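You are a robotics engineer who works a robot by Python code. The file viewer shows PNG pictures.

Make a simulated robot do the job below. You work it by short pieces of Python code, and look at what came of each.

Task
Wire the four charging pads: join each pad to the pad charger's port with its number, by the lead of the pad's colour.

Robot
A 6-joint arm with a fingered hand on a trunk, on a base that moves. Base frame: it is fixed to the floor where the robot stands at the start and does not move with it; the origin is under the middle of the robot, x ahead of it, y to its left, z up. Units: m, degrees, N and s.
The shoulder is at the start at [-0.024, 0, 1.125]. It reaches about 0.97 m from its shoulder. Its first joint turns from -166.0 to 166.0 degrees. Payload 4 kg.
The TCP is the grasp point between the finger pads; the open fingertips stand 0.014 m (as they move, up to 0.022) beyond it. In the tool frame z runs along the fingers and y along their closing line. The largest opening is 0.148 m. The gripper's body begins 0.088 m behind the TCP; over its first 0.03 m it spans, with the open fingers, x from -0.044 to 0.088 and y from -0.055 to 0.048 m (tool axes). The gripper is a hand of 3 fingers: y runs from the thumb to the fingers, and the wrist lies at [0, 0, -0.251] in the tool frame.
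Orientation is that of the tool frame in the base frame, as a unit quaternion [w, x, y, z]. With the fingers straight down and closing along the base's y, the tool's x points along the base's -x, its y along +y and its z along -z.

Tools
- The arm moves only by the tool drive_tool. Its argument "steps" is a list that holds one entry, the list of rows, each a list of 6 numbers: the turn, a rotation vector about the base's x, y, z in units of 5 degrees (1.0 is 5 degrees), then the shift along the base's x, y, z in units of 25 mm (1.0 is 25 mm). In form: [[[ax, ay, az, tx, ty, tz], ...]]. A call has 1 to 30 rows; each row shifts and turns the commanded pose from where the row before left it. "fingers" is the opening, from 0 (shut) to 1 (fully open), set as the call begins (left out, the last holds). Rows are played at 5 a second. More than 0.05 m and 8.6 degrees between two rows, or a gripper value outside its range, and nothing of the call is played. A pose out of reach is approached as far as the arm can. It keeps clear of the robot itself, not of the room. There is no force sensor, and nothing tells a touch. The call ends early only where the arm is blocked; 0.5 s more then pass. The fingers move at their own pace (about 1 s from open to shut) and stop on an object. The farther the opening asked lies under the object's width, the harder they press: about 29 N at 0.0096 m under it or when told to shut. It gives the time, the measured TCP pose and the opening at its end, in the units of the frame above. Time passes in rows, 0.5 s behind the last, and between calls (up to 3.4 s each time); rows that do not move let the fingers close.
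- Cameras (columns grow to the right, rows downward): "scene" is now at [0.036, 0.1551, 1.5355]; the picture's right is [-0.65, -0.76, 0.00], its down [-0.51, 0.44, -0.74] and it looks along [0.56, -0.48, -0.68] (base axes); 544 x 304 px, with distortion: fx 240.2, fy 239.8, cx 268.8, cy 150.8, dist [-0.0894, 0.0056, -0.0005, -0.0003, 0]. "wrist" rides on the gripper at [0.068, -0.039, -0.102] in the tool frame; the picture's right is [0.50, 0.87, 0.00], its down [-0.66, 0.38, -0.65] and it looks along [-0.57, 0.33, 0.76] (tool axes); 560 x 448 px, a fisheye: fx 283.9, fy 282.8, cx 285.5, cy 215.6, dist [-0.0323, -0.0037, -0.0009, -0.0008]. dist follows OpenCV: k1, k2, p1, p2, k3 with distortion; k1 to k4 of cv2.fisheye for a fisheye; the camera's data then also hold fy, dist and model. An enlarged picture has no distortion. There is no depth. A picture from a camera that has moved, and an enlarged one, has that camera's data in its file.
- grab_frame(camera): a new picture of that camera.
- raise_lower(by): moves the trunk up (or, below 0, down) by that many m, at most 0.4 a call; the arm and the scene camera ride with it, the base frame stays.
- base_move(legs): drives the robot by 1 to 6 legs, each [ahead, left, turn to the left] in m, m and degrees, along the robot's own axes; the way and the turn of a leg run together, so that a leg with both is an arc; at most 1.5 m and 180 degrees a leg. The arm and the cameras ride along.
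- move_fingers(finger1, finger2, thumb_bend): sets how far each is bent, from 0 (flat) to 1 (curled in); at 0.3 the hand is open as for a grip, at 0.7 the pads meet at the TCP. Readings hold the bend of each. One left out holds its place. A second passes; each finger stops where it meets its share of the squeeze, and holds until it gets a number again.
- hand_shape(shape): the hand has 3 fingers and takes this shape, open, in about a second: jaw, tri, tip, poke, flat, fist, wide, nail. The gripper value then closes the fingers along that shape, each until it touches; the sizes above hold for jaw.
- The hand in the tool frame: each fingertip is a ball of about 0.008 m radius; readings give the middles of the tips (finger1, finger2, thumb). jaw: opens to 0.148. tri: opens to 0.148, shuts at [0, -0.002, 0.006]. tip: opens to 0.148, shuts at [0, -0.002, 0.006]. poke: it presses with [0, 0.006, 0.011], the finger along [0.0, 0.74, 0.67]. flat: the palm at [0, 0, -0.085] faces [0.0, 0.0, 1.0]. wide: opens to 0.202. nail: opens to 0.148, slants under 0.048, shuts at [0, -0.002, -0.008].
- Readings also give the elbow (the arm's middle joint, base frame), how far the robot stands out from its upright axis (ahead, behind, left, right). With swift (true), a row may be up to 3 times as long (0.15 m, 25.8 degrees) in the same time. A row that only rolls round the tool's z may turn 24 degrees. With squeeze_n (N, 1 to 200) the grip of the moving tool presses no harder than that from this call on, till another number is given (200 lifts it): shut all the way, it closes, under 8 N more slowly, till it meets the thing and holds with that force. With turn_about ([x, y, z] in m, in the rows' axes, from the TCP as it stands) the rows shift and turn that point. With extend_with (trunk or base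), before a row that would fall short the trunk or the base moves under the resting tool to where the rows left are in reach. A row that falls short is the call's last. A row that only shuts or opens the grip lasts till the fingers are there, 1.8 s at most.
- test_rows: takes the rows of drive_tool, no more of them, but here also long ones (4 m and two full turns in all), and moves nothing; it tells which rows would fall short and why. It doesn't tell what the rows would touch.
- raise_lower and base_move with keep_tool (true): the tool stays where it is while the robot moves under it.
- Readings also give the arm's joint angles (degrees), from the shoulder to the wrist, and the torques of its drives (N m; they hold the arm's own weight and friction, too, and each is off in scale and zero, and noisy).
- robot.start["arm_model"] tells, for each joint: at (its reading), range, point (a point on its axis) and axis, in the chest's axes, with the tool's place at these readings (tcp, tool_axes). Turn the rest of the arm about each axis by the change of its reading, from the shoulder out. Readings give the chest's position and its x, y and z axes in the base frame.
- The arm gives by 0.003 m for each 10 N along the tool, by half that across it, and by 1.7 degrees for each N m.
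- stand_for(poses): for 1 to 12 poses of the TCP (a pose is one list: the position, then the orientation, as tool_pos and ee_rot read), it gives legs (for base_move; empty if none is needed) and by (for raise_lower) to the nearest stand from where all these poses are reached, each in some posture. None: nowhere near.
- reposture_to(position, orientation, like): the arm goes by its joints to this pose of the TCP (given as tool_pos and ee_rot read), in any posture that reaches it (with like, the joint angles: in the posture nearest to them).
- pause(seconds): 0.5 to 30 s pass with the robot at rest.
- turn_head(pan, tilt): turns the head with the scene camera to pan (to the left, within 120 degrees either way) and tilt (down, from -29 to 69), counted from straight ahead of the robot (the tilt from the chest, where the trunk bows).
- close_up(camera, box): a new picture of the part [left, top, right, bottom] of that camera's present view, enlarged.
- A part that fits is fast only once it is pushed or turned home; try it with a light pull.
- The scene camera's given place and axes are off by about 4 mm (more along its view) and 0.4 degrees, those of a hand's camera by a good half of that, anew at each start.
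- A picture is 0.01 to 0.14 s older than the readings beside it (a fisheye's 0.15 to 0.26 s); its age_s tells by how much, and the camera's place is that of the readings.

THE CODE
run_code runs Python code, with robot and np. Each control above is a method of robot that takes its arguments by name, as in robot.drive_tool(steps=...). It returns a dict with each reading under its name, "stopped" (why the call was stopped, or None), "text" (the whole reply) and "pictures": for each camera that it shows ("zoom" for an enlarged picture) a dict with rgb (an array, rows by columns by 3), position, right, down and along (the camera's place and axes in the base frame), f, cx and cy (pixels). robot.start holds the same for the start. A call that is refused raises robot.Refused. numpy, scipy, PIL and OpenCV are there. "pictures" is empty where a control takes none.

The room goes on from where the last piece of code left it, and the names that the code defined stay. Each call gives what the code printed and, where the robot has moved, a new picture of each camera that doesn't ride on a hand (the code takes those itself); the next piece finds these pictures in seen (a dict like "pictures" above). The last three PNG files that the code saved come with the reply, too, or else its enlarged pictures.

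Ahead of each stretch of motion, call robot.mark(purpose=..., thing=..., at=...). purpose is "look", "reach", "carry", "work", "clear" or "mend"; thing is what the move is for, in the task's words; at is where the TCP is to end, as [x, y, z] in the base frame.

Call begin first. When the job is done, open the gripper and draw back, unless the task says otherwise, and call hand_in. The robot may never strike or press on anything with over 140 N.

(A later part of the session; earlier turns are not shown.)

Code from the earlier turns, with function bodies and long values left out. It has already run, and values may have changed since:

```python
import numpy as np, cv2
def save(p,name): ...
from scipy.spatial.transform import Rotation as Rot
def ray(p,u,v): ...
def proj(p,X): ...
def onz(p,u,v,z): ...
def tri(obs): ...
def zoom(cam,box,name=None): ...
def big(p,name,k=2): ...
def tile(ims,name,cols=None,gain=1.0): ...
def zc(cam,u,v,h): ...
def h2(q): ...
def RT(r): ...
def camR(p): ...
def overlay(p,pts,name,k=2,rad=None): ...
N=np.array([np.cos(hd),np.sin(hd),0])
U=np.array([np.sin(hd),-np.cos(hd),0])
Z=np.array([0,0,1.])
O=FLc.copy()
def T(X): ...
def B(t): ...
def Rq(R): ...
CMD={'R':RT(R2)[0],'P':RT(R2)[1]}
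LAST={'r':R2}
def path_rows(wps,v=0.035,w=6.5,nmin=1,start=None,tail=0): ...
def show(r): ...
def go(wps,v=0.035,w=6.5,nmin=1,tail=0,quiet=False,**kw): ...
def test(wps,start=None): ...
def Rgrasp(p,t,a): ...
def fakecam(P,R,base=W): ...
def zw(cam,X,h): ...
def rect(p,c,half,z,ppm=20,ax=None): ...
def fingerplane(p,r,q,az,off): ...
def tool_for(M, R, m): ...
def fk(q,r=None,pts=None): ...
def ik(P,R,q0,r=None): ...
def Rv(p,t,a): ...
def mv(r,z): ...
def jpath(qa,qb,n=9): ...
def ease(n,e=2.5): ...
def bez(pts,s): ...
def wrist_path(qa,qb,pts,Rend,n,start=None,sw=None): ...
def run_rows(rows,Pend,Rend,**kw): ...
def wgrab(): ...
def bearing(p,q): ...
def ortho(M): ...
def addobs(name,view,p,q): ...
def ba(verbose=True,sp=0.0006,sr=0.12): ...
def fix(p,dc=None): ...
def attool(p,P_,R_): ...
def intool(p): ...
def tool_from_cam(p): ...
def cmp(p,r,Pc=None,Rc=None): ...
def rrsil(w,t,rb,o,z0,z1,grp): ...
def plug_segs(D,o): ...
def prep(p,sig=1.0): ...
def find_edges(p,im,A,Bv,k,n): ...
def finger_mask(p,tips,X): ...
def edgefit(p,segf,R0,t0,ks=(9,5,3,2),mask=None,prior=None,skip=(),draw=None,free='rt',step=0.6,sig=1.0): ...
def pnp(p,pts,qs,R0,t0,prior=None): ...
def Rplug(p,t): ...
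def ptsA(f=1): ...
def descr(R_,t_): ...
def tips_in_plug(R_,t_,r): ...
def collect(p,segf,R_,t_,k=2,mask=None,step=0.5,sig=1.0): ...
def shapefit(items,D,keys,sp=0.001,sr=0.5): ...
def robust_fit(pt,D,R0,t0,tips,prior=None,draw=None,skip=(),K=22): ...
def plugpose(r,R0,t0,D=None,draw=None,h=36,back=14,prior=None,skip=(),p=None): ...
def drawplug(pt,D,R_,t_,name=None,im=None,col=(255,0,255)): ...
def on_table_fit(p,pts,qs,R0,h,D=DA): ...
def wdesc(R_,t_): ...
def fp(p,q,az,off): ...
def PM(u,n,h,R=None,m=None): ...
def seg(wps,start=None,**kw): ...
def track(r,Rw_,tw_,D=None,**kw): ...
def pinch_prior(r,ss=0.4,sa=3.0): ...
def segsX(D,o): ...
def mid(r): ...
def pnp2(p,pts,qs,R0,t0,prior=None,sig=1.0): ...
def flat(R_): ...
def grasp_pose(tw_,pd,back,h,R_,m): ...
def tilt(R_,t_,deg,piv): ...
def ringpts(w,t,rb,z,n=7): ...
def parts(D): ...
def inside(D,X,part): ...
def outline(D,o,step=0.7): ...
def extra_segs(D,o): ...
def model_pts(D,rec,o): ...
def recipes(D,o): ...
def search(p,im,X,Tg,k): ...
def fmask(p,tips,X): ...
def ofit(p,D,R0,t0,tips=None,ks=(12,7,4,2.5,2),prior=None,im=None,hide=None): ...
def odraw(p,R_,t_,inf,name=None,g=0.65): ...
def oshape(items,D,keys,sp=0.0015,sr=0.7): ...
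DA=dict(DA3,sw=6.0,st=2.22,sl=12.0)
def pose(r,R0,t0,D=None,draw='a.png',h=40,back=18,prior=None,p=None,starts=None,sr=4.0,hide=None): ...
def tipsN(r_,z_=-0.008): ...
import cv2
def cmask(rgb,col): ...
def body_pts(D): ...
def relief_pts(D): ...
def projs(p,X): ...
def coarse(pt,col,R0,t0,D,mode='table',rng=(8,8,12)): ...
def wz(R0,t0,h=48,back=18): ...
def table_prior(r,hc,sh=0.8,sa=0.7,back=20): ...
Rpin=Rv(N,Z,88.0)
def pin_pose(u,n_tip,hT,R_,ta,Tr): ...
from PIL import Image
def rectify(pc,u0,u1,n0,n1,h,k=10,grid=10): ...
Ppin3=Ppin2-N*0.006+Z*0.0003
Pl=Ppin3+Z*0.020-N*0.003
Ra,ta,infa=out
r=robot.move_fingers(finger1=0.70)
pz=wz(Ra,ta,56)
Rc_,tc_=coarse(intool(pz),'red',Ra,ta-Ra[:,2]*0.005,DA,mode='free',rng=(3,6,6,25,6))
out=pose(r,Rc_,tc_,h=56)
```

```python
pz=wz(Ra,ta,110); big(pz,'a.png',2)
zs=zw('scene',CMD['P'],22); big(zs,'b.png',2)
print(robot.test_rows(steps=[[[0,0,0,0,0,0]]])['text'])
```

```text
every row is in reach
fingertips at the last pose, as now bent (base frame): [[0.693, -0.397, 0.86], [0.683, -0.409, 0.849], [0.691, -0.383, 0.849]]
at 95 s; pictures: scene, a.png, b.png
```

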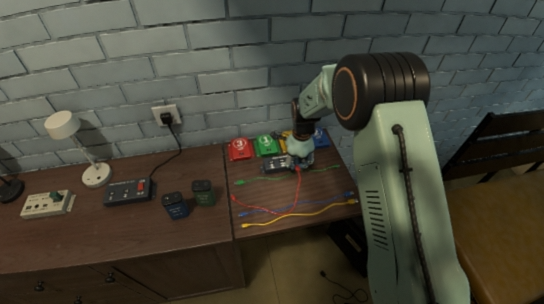

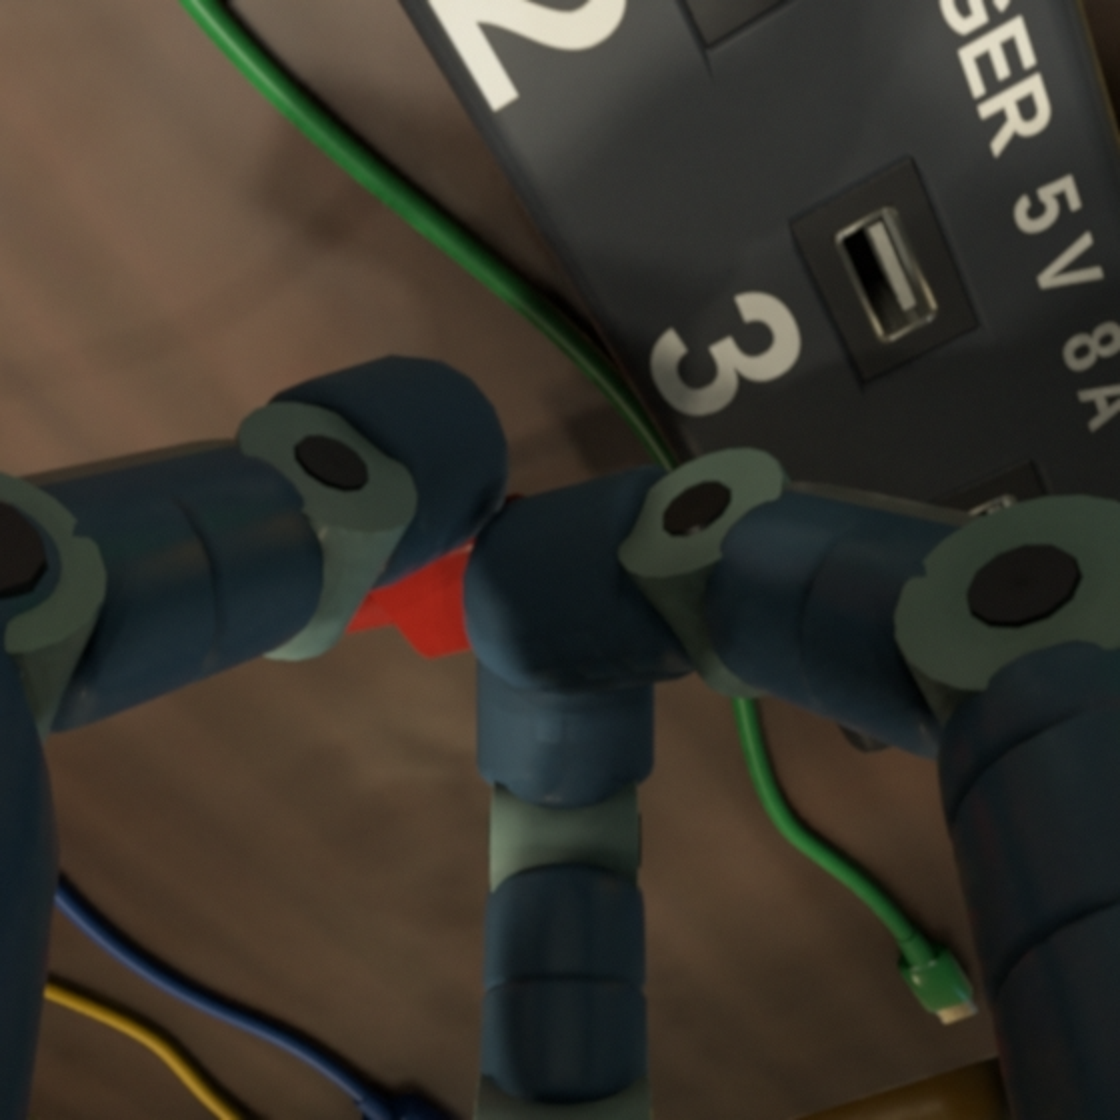

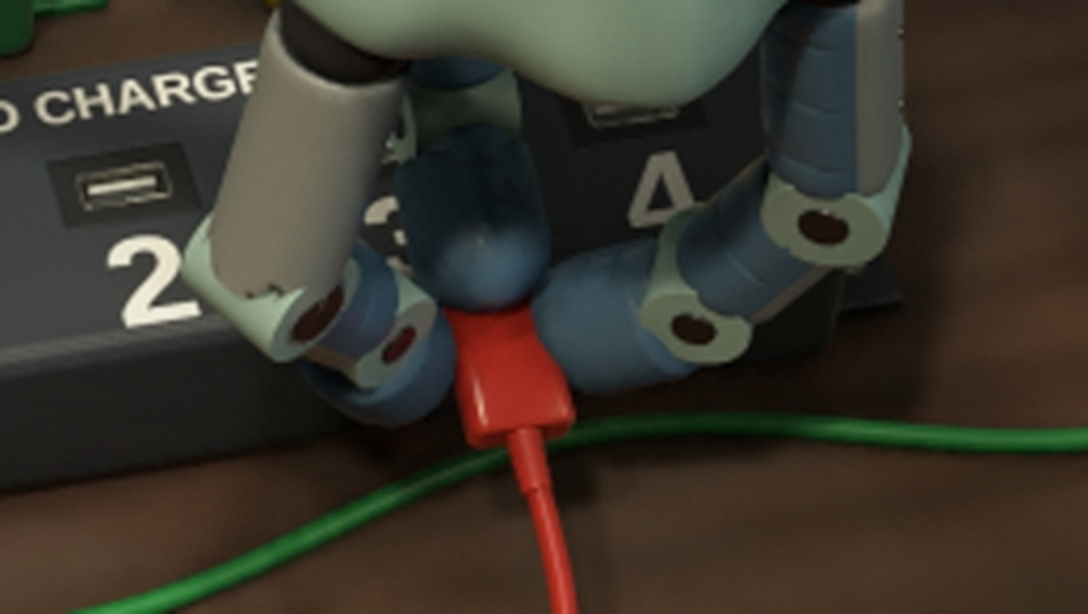

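```python
pzc=attool(intool(pz),CMD['P'],CMD['R'])
def tri2(p1,q1,p2,q2):
    A_=np.zeros((3,3)); b_=np.zeros(3); L=[]
    for p,q in((p1,q1),(p2,q2)):
        d=np.array(ray(p,*q)).reshape(-1)[-3:]; d=d/np.linalg.norm(d); M=np.eye(3)-np.outer(d,d); A_+=M; b_+=M@np.array(p['position']); L.append((M,np.array(p['position'])))
    X=np.linalg.solve(A_,b_); return X,[round(float(np.linalg.norm(M@(X-c))*1000),1) for M,c in L]
X,e=tri2(pzc,(432/2,652/2),zs,(570/2,405/2)); print(T(X)*1000,e)
for t_ in [[0.693, -0.397, 0.86], [0.683, -0.409, 0.849], [0.691, -0.383, 0.849]]: print(T(np.array(t_))*1000, proj(zs,np.array(t_))*2)
```

```text
[260.4273 188.2237  55.1513] [1.6, 1.6]
[260.4429 204.1375  60.3   ] [[549.6825 291.0492]]
[274.8423 198.0829  49.3   ] [[649.7659 353.6144]]
[247.6394 198.1317  49.3   ] [[469.9887 384.9084]]
at 95 s; pictures: none, as the robot has not moved
```

```python
X,e=tri2(pzc,(432/2,652/2),zs,((570+72)/2,(405+30)/2)); print(T(X)*1000,e)
for h in (8,20,35,50):
    X=onz(pzc,432/2,652/2,O[2]+h/1000); X2=onz(pzc,515/2,495/2,O[2]+(h-6)/1000); print(h,np.round(T(X)*1000,1),np.round(T(X2)*1000,1),proj(zs,X)*2-[72,30])
pw=wgrab(); big(pw,'a.png',2)
zs2=zw('scene',B([0.25,0.13,0.01]),60); big(zs2,'b.png',2)
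```

```text
[268.4587 184.4474  47.8959] [1.2, 1.2]
8 [293.4 163.7   8. ] [278.7 187.8   2. ] [[739.632  655.4934]]
20 [285.5 169.9  20. ] [272.3 191.9  14. ] [[684.72   583.3764]]
35 [275.6 177.7  35. ] [264.2 197.1  29. ] [[615.0014 491.8135]]
50 [265.7 185.5  50. ] [256.1 202.3  44. ] [[544.0548 398.638 ]]
at 95 s; pictures: a.png, b.png
```

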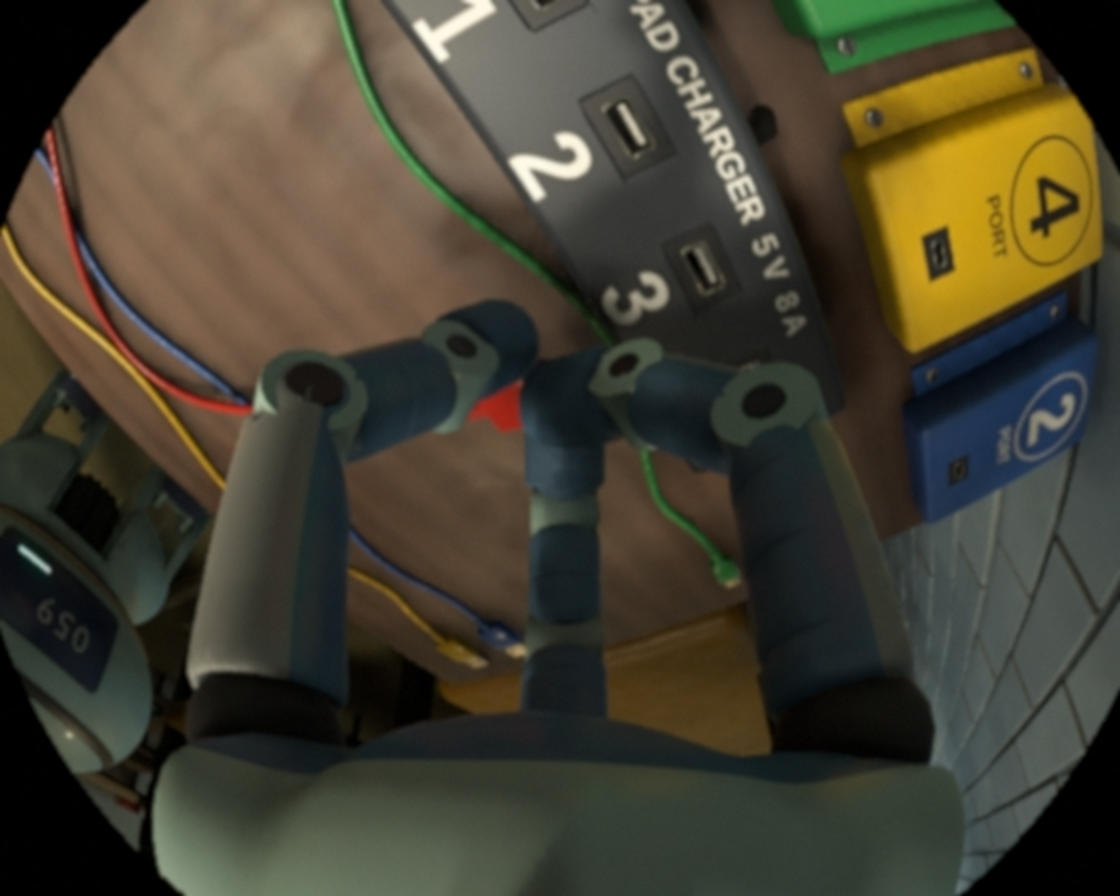

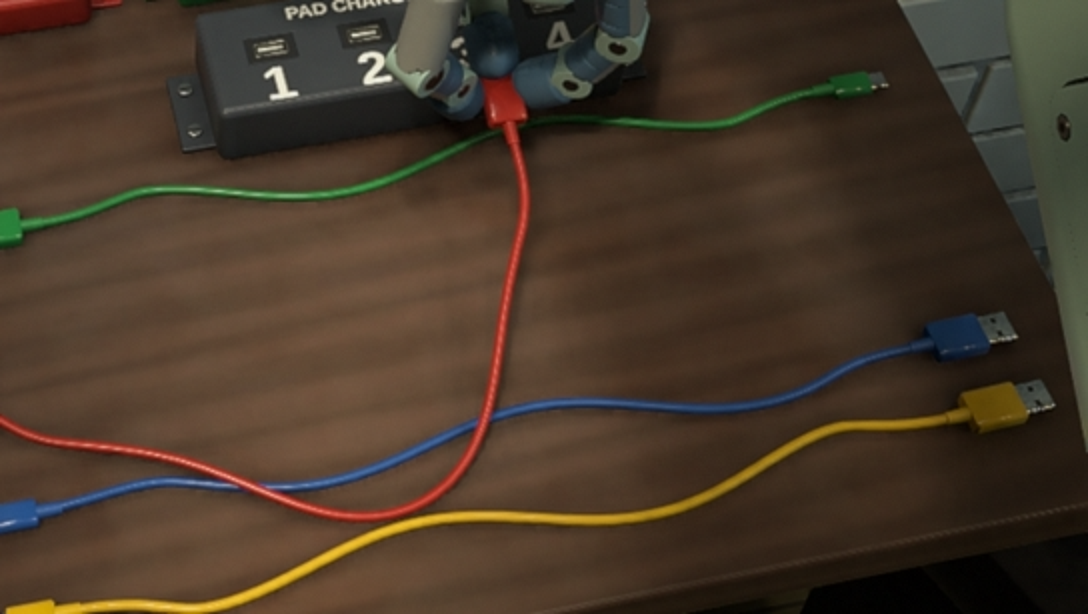

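```python
def wire(pt,D,R_,t_,name=None,k=2,col=(0,255,255),im=None):
    if im is None: im=cv2.resize((255*(pt['rgb']/255.)**0.7).astype(np.uint8),None,fx=k,fy=k,interpolation=cv2.INTER_CUBIC)
    Bp=body_pts(D); loops=[Bp[:12],Bp[12:]]
    for p_ in (0,-D['sl']): loops.append(np.array([[D['sw'],D['st'],p_],[-D['sw'],D['st'],p_],[-D['sw'],-D['st'],p_],[D['sw'],-D['st'],p_]])/1000)
    def ln(a,b):
        q=(proj(pt,np.array([a,b])@R_.T+t_)+0.5)*k-0.5
        cv2.line(im,tuple(np.round(q[0]*16).astype(int).tolist()),tuple(np.round(q[1]*16).astype(int).tolist()),col,1,cv2.LINE_AA,4)
    for L in loops:
        for i in range(len(L)): ln(L[i],L[(i+1)%len(L)])
    for i in range(4): ln(loops[2][i],loops[3][i])
    for i in (1,4,7,10): ln(Bp[i],Bp[12+i])
    if name: Image.fromarray(im).save(name)
    return im
pz=wz(Ra,ta,60); pzt=intool(pz)
zsf=dict(zs); zsf['cx']=zs['cx']-36; zsf['cy']=zs['cy']-15
# hand-picked corners: rear top corners, rear bottom corners, relief end
Pt=[[5.9,3.9,-32.5],[-5.9,3.9,-32.5],[0,0,-41.9],[0,0,-32.9]]
qs=[(476,404),(566,396),(539,490),(524,432)]
from scipy.optimize import least_squares
def f(x):
    R_=Rot.from_rotvec(x[:3]).as_matrix()@Rplug(N,Z); t_=B([0.261,0.216,0.044])+x[3:]/1000
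    e=(proj(zsf,np.array(Pt)/1000@R_.T+t_)*2-np.array(qs)).ravel()/6
    e2=(proj(pzc,np.array([[-7.0,3.2,-32.5],[7.3,-2.8,-12.3]])/1000@R_.T+t_)*2-np.array([(432,655),(513,494)])).ravel()/4
    return np.r_[e,e2]
o=least_squares(f,np.zeros(6)); x=o.x; print(np.round(o.fun,1))
Rw_=Rot.from_rotvec(x[:3]).as_matrix()@Rplug(N,Z); tw_=B([0.261,0.216,0.044])+x[3:]/1000
print(wdesc(Rw_,tw_))
Rb=CMD['R'].T@Rw_; tb=CMD['R'].T@(tw_-CMD['P'])
wire(pzt,DA,Rb,tb,'a.png'); wire(zsf,DA,Rw_,tw_,'b.png')
for t_ in [[0.693, -0.397, 0.86], [0.683, -0.409, 0.849], [0.691, -0.383, 0.849]]: print(np.round(Rw_.T@(np.array(t_)-tw_)*1000,1))
```

```text
[ 1.9  1.5 -1.1  2.4 -1.3 -1.3 -1.8 -0.7  1.   1.5  0.  -0.3]
tip [260.54 216.28  51.7 ] axis [-0.009  0.989  0.15 ] (yaw 90.5) top [ 0.29  -0.141  0.947]
[  3.2   9.8 -10.7]
[-13.4   4.4 -18.5]
[ 12.6  -3.4 -18.2]
at 95 s; pictures: a.png, b.png
```

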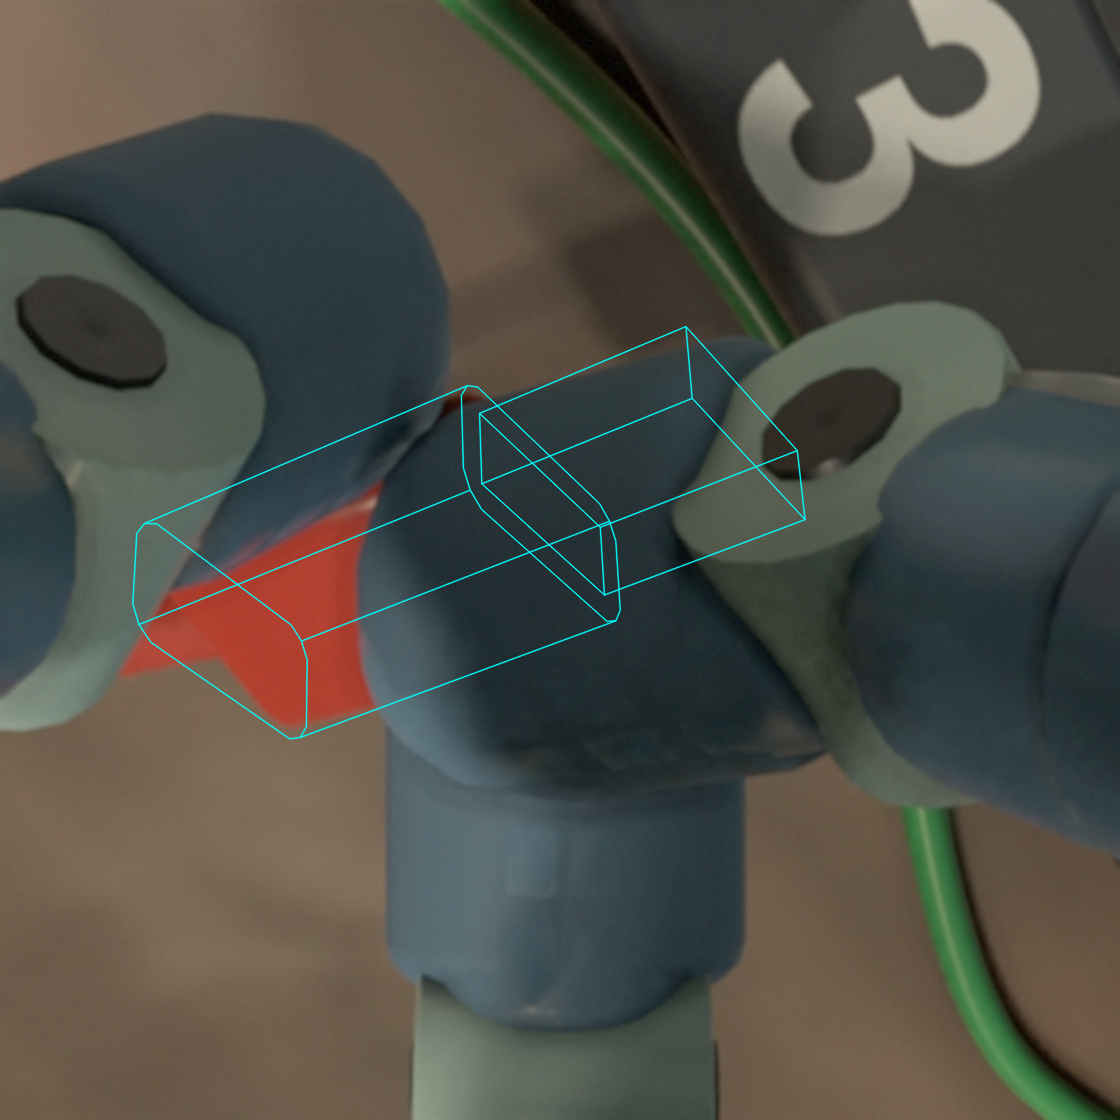

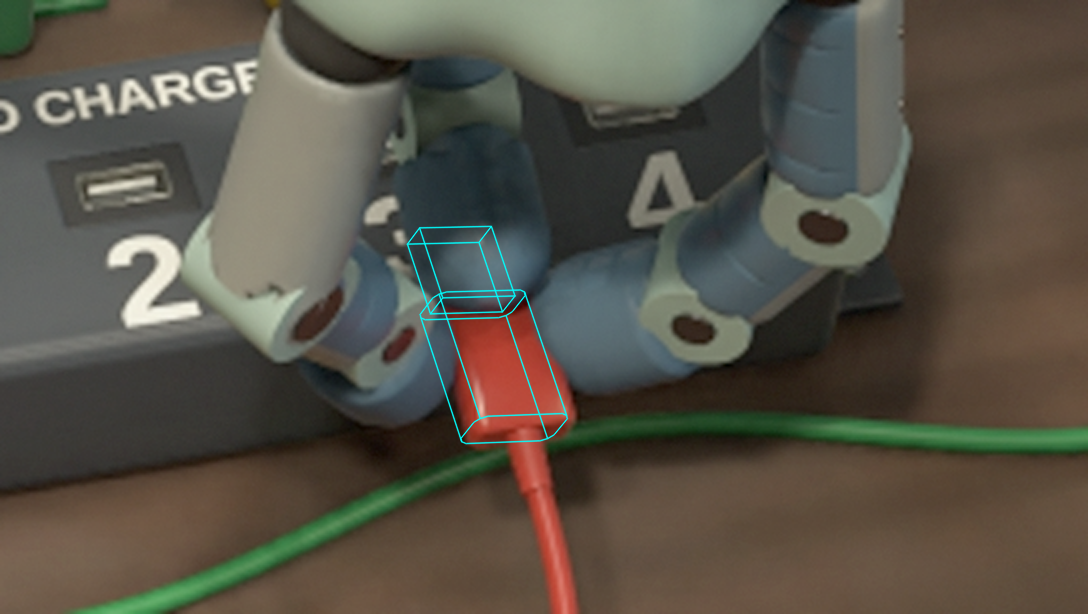

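```python
pt0=intool(wgrab())
def onx(p,u,v,x):
    d=np.array(ray(p,u,v)).reshape(-1)[-3:]; c=np.array(p['position']); return c+d*(x-c[0])/d[0]
for nm,q,x in (('nail distal',(403,326),0.0095),('nail middle',(252,370),0.0115),('jaw distal',(461,345),0.0095),('jaw middle',(314,380),0.0115),('open distal',(272,275),0.0095),('open middle',(163,370),0.0115)):
    print(nm,np.round(onx(pt0,q[0]/2,q[1]/2,x)*1000,1))
def yawv(a): return U*np.cos(np.radians(a))+N*np.sin(np.radians(a))
pd=yawv(78); Rd=Rv(pd,Z,80.0)
mP=mv(0.0155,0.006); print(mP)
Pd=tool_for(B([0.277,0.148,0.0108]),Rd,mP); print(T(Pd))
Pv=tool_for(B([0.268,0.170,0.036]),Rv(yawv(85),Z,84.0),mP)
test([(Pv,Rv(yawv(85),Z,84.0)),(Pd,Rd)])
```

```text
nail distal [  9.5 -38.9 -17. ]
nail middle [ 11.5 -56.3 -44.9]
jaw distal [  9.5 -27.6 -15. ]
jaw middle [ 11.5 -47.5 -41.6]
open distal [  9.5 -65.2 -18.9]
open middle [ 11.5 -67.6 -52.1]
[-0.0067 -0.0039  0.006 ]
[0.2784 0.1544 0.0181]
every row is in reach
fingertips at the last pose, as now bent (base frame): [[0.638, -0.399, 0.823], [0.627, -0.409, 0.812], [0.641, -0.385, 0.812]]
at 95 s; pictures: scene
```

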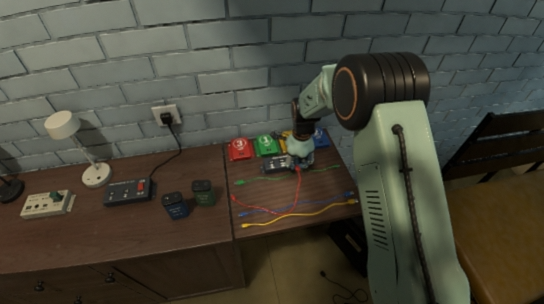

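```python
robot.mark(purpose='mend',thing='red lead, wide plug',at=Pd.tolist())
r=go([(Pv,Rv(yawv(85),Z,84.0)),(Pd,Rd)],v=0.010,w=3)
r=go([(Pd,Rd)],nmin=4,fingers=0.19)
pw=wgrab(); big(pw,'b.png',2)
tipw=B([0.277,0.148,0.003])+pd*0.018
R0=Rd.T@Rplug(pd,Z); t0=Rd.T@(tipw-Pd)
pz=wz(R0,t0,70)
Rc_,tc_=coarse(intool(pz),'red',R0,t0,DA,rng=(10,10,20))
out=pose(r,Rc_,tc_,h=48,prior=table_prior(r,3.0))
Ra,ta,infa=out
print(wdesc(CMD['R']@Ra,CMD['P']+CMD['R']@ta))
```

```text
t 97.1 tcp(T) [279.5939 154.1526  19.3   ] err mm(T) [ 1.2237 -0.2938  1.2454] rot err [ 0.0128 -0.0366  0.3776] stopped None
 bend [0.7, 0.66, 0.66] tips [[0.0063, 0.0036, 0.0063], [-0.0124, 0.0078, 0.0056], [0.0002, -0.0145, 0.0058]] 
 q [4.0, 38.1, 0.0, 108.3, -3.1, 16.0, 70.5] tau [1.28, -20.24, 0.07, -3.98, -0.15, -0.38, -0.11]
t 98.2 tcp(T) [279.4319 153.9985  19.2   ] err mm(T) [ 1.0617 -0.4479  1.1454] rot err [ 0.0128 -0.0366  0.3776] stopped None
 bend [0.67, 0.68, 0.56] tips [[0.0194, 0.011, -0.0083], [-0.0186, 0.0115, -0.0086], [0.0004, -0.0223, -0.0066]] 
 q [4.0, 38.1, 0.0, 108.3, -3.1, 16.1, 70.5] tau [1.61, -20.31, 0.25, -4.31, -0.02, -0.45, -0.1]
coarse [13.3 -1.2 15.1  2.1 -1.6] 53
tip [-16.83  -4.58  15.97] slant 80.17 lean -13.70 roll -0.18 score 23/94 sd [0.24 0.12 0.5 ] [0.6 0.6 0.4]
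 tips in plug [[-19.2, 27.0, 9.0], [-30.5, 21.8, -26.9], [7.2, 19.6, -17.8]]
tip [263.42 165.07   3.12] axis [-0.03   1.     0.003] (yaw 91.7) top [ 0.003 -0.003  1.   ]
at 98 s; pictures: scene, b.png, a.png
```

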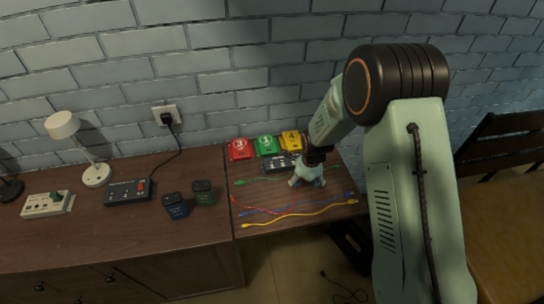

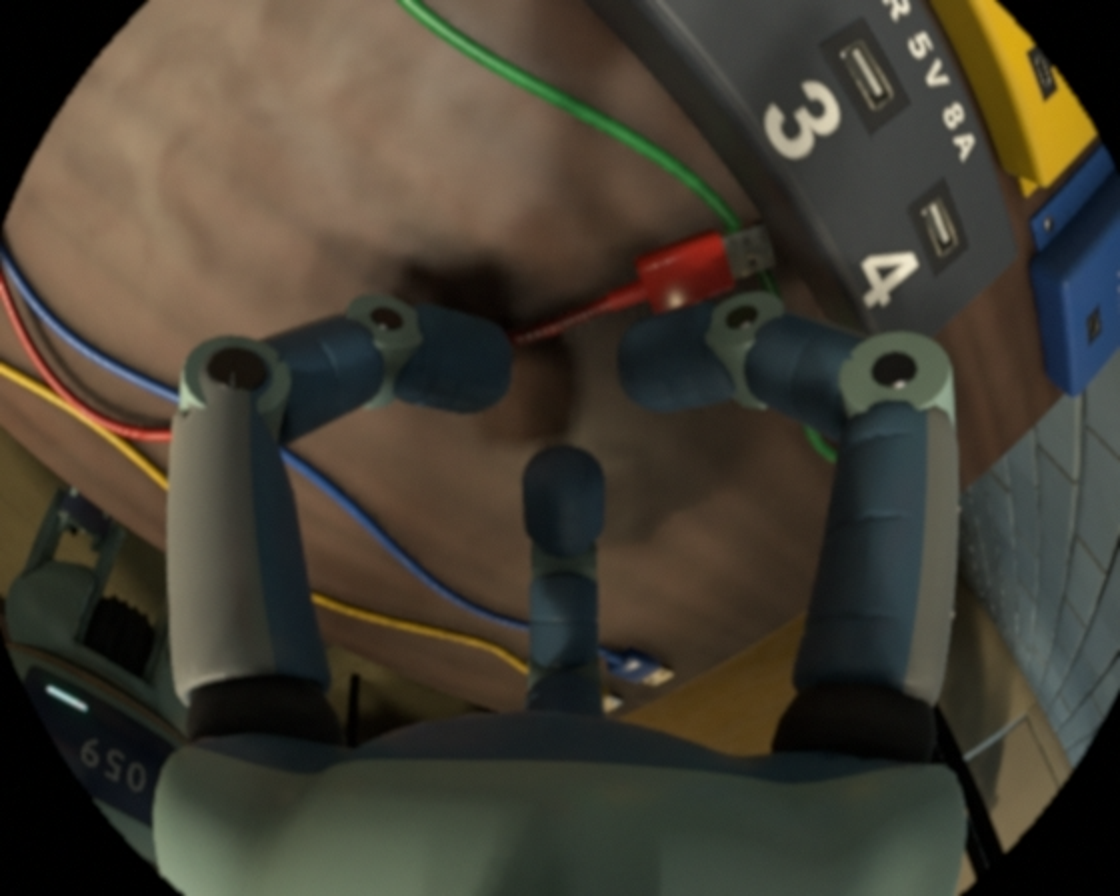

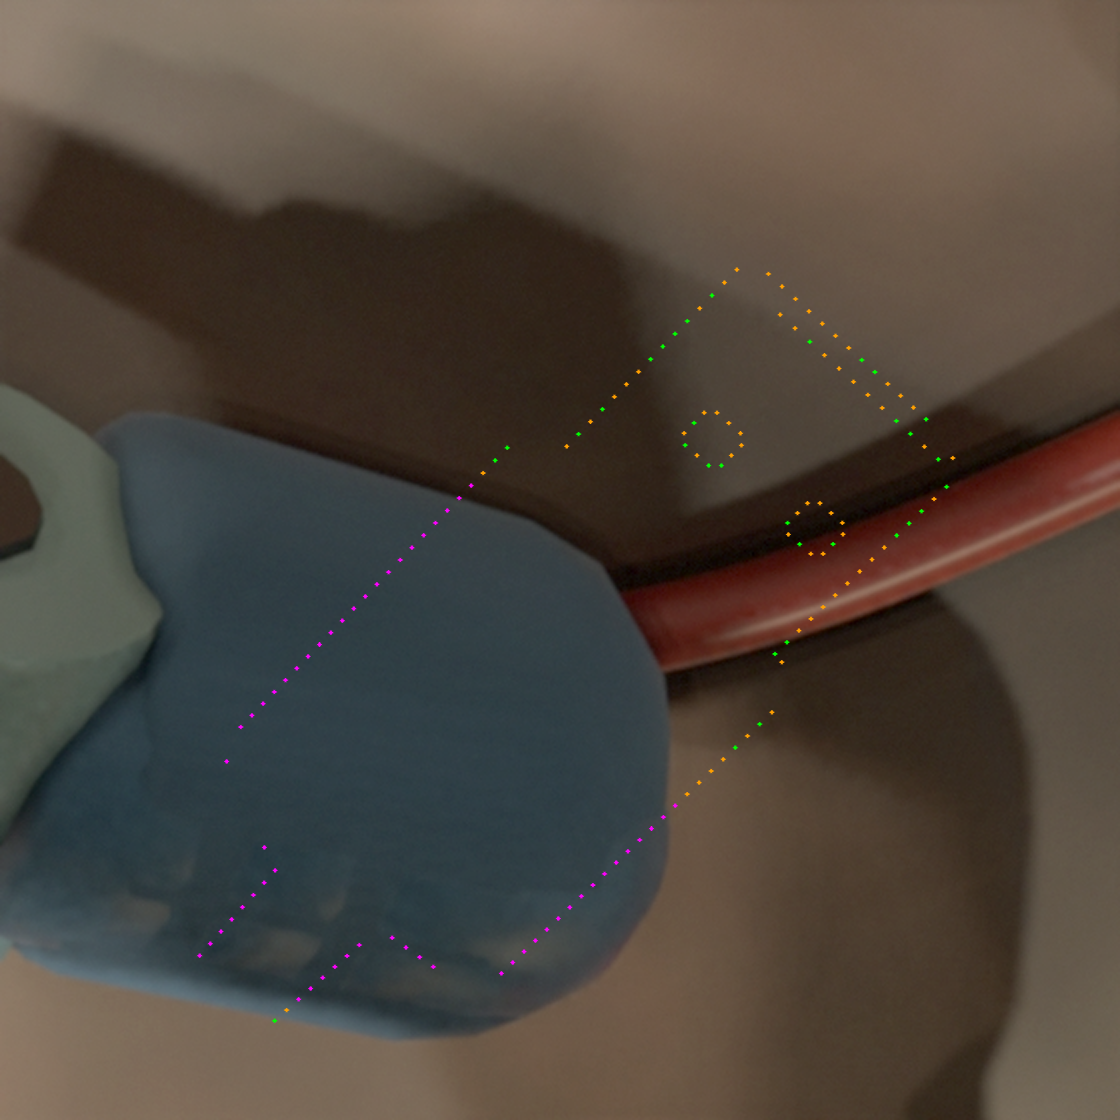

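```python
pwc=attool(intool(pw),CMD['P'],CMD['R'])
a=onz(pwc,768/2,250/2,O[2]+0.008); b=onz(pwc,648/2,288/2,O[2]+0.007)
print(T(a),T(b))
pd=(a-b)*[1,1,0]; pd/=np.linalg.norm(pd)
tipw=a-Z*0.003
R0=Rd.T@Rplug(pd,Z); t0=Rd.T@(tipw-Pd)
pz=wz(R0,t0,60)
Rc_,tc_=coarse(intool(pz),'red',R0,t0,DA,mode='free',rng=(4,4,10,8,1))
out=pose(r,Rc_,tc_,h=44)
Ra,ta,infa=out
print(wdesc(CMD['R']@Ra,CMD['P']+CMD['R']@ta))
zb=zc('wrist',400,105,100)
Image.fromarray(rectify(attool(intool(zb),CMD['P'],CMD['R']),230,340,150,270,33.0,k=9)).save('b.png')
zs2=zw('scene',B([0.27,0.15,0.01]),45); big(zs2,'c.png',2)
```

```text
[0.2899 0.2116 0.008 ] [0.2776 0.1831 0.007 ]
coarse [-1.4  1.9  4.3 -3.5 -2.8] -1479
tip [ -1.24 -56.79  23.39] slant 82.84 lean 6.93 roll -1.12 score 131/152 sd [0.06 0.11 0.22] [0.6 0.6 0.2]
 tips in plug [[-5.1, 27.3, -37.8], [-28.4, 23.9, -67.6], [10.0, 21.1, -72.5]]
tip [289.63 213.38   4.88] axis [0.324 0.945 0.049] (yaw 71.1) top [ 0.008 -0.055  0.998]
at 98 s; pictures: a.png, b.png, c.png
```

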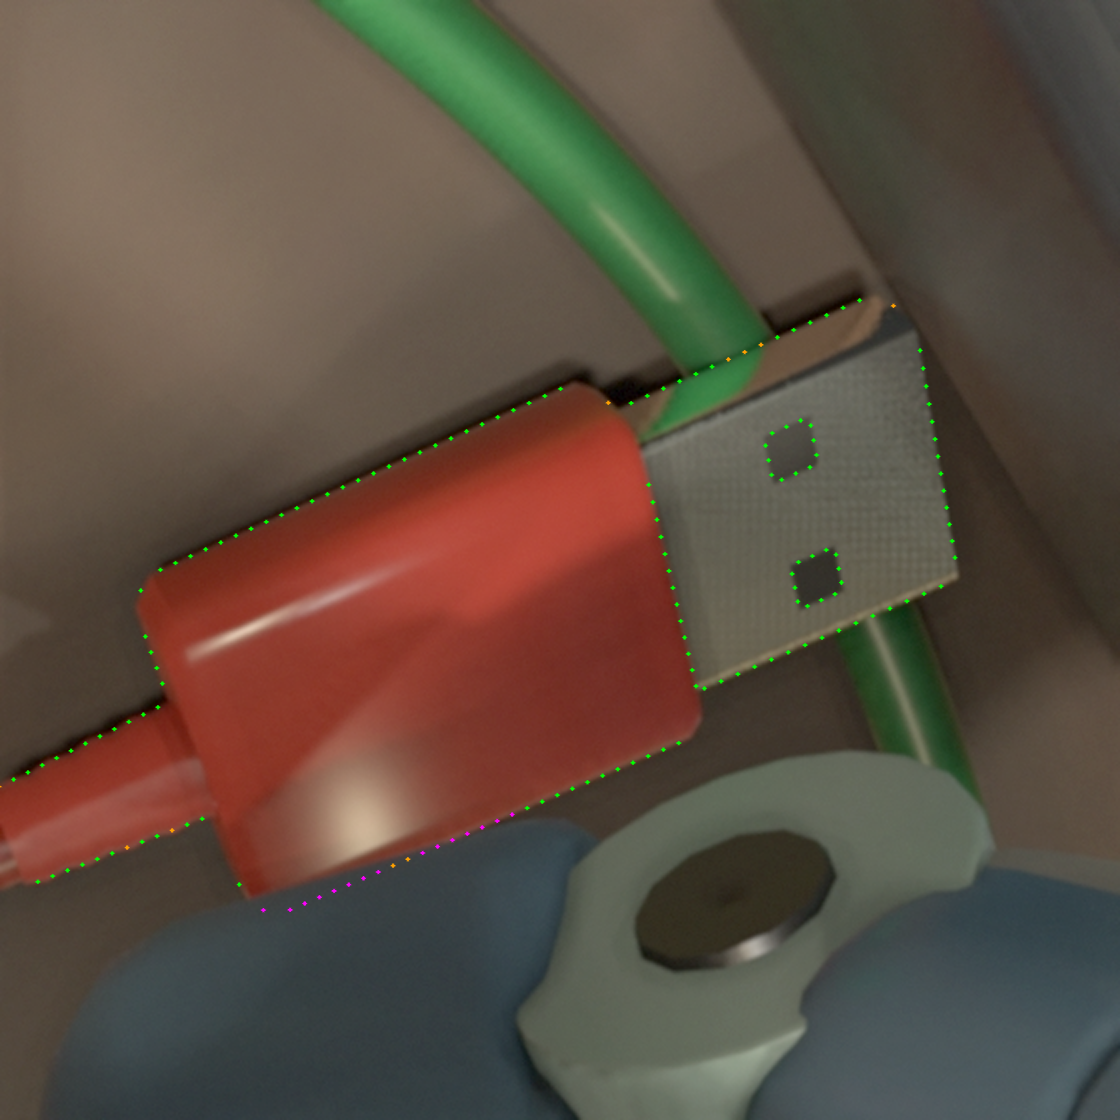

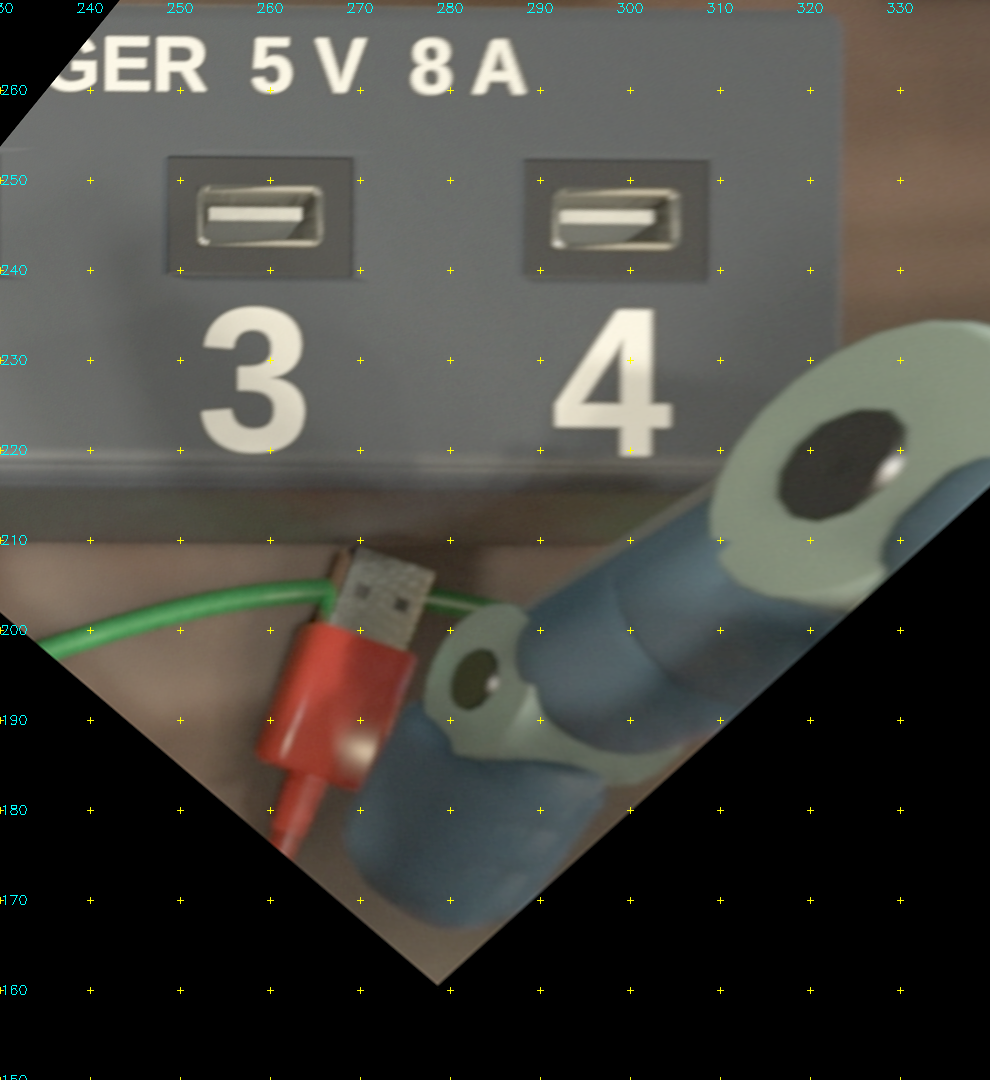

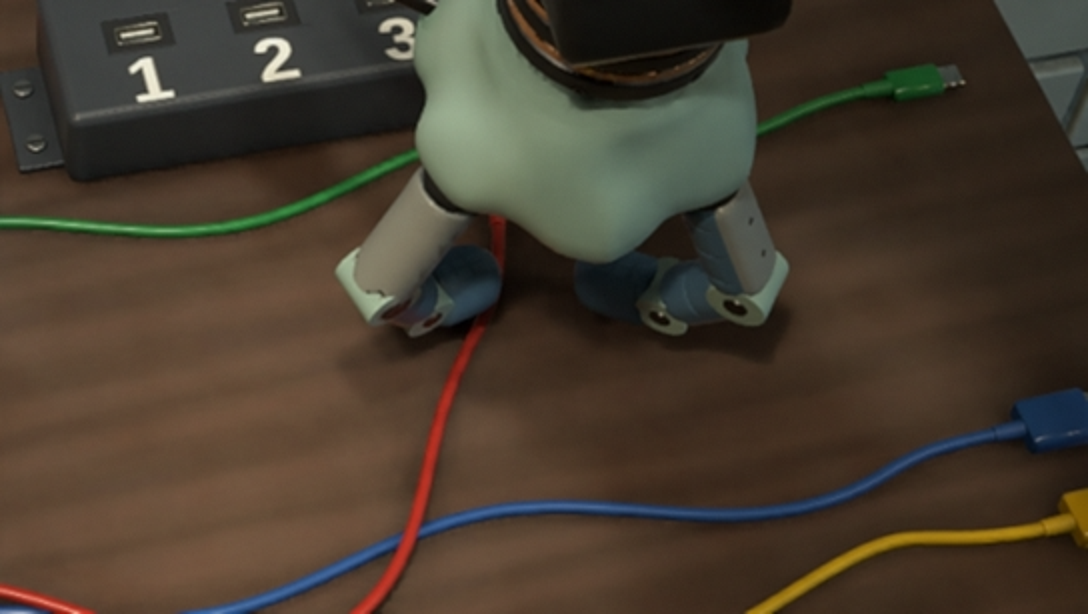

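```python
Rw_=CMD['R']@Ra; tw_=CMD['P']+CMD['R']@ta
pd=Rw_[:,2]*[1,1,0]; pd/=np.linalg.norm(pd)
Rdr=Rv(pd,Z,74.5); Tt=tipsN(0.016,-0.0085)[0]
Tp=tw_-Rw_[:,2]*0.0245; Tp[2]=O[2]+0.0141
Pa=Tp-Rdr@Tt; Pa0=Pa+Z*0.009-pd*0.002
print(T(Pa),[np.round(T(Pa+Rdr@t_)*1000,1) for t_ in tipsN(0.016,-0.008)])
robot.mark(purpose='mend',thing='red lead, wide plug',at=Pa.tolist())
r=go([(Pa0,Rdr),(Pa,Rdr)],v=0.005,w=3,tail=1,fingers=0.10)
Rq_=Rdr.T@Rw_; tq_=Rdr.T@(tw_-Pa-Z*0.002)
out=pose(r,Rq_,tq_,h=60)
```

```text
[0.2774 0.1778 0.0016] [array([281.7, 190.4,  13.6]), array([287.3, 164. ,   7.2]), array([261.1, 173. ,   7.2])]
t 100.1 tcp(T) [278.517  176.8286   3.7   ] err mm(T) [ 1.0942 -0.9763  2.0666] rot err [0.3117 0.1141 0.0637] stopped None
 bend [0.72, 0.71, 0.59] tips [[0.0116, 0.0064, -0.009], [-0.0121, 0.0074, -0.0078], [-0.0005, -0.0163, -0.0072]] 
 q [2.5, 40.9, 0.0, 107.5, -23.5, 9.6, 99.0] tau [2.25, -19.46, 0.33, -3.77, -0.05, -0.7, -0.04]
tip [ -0.2  -38.     8.94] slant 78.46 lean -0.40 roll -0.82 score 68/79 sd [0.23 0.22 0.56] [1.6 1.5 0.8]
 tips in plug [[0.4, 12.6, -27.8], [-12.2, 7.6, -47.3], [14.1, 6.3, -48.8]]
at 100 s; pictures: scene, a.png
```

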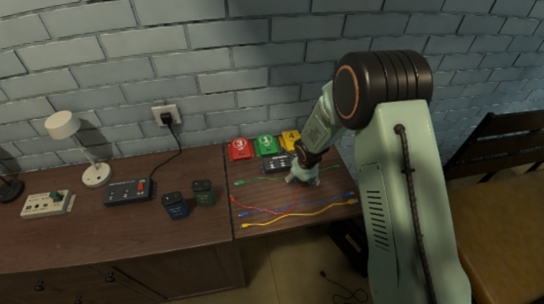

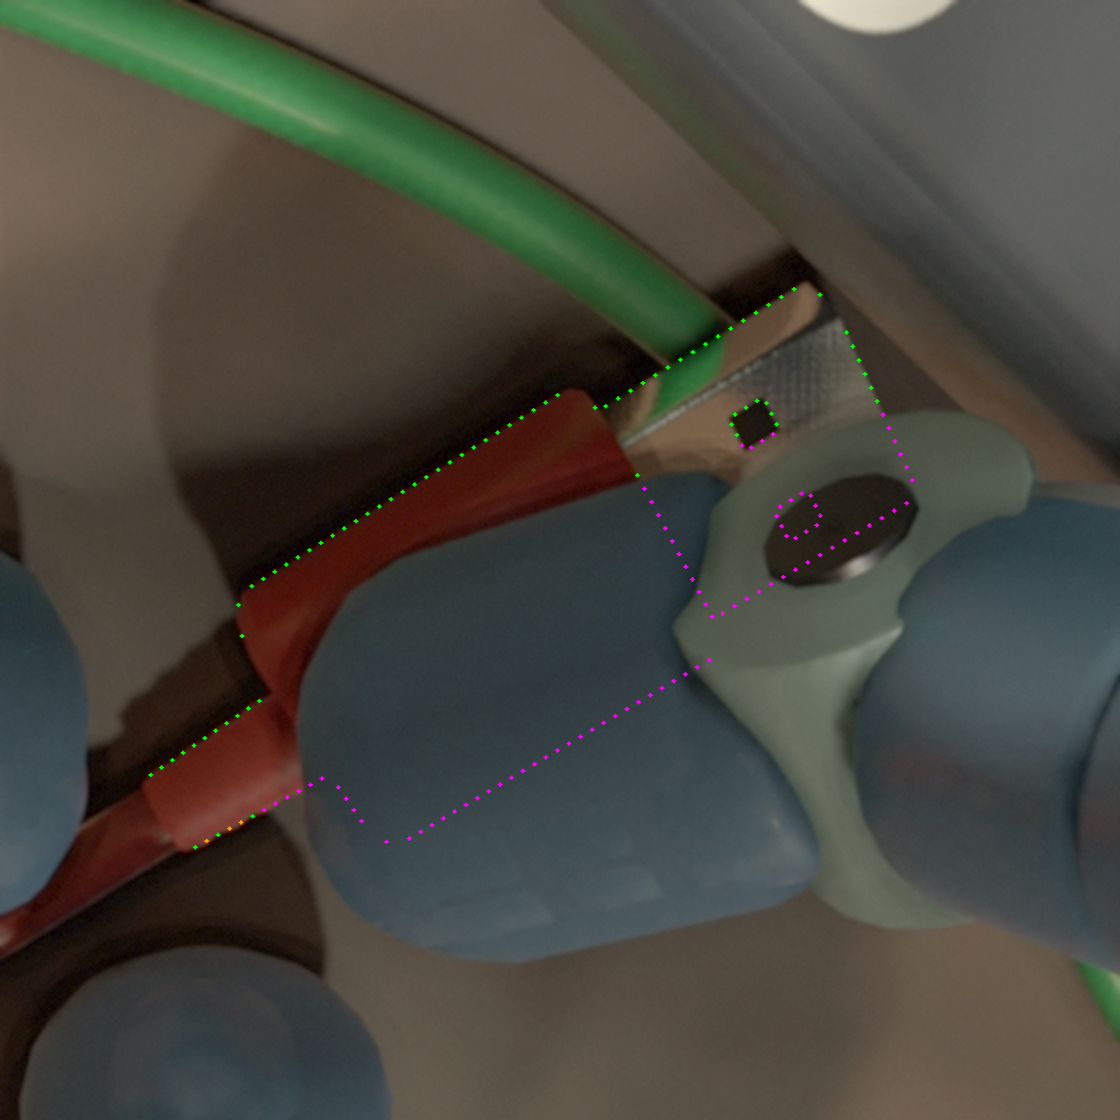

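```python
Ra,ta,infa=out
Rdr2=Rv(pd,Z,81.0)
Tp2=Tp-pd*0.040-Z*0.0005
Pb=Tp2-Rdr2@Tt
robot.mark(purpose='mend',thing='red lead, wide plug',at=Pb.tolist())
r=go([(Pb,Rdr2)],v=0.006,w=3,tail=1)
Rq_,tq_=tilt(Ra,ta,-7,[0,0.0039,-0.027])
pw=wgrab(); big(pw,'b.png',2)
out=pose(r,Rq_,tq_,h=60)
print(wdesc(CMD['R']@out[0],CMD['P']+CMD['R']@out[1]))
```

```text
t 102.3 tcp(T) [264.5233 138.4607   2.6   ] err mm(T) [ 0.5136 -0.2547 -0.1018] rot err [ 0.3134 -0.1848 -0.1646] stopped None
 bend [0.71, 0.71, 0.59] tips [[0.0143, 0.0077, -0.0075], [-0.0121, 0.0074, -0.0078], [-0.0005, -0.0163, -0.0072]] 
 q [1.8, 39.3, 0.0, 110.4, -10.8, 14.0, 87.4] tau [1.39, -20.19, 0.09, -3.32, 0.06, -0.33, -0.12]
tip [  3.21 -38.27   8.79] slant 84.34 lean -2.04 roll -0.82 score 20/64 sd [0.67 0.66 1.57] [3.6 3.3 1.9]
 tips in plug [[4.7, 14.0, -23.4], [-7.4, 12.2, -46.8], [18.9, 11.0, -47.6]]
tip [279.76 174.73   0.01] axis [0.29  0.955 0.058] (yaw 73.1) top [-0.005 -0.059  0.998]
at 102 s; pictures: scene, b.png, a.png
```

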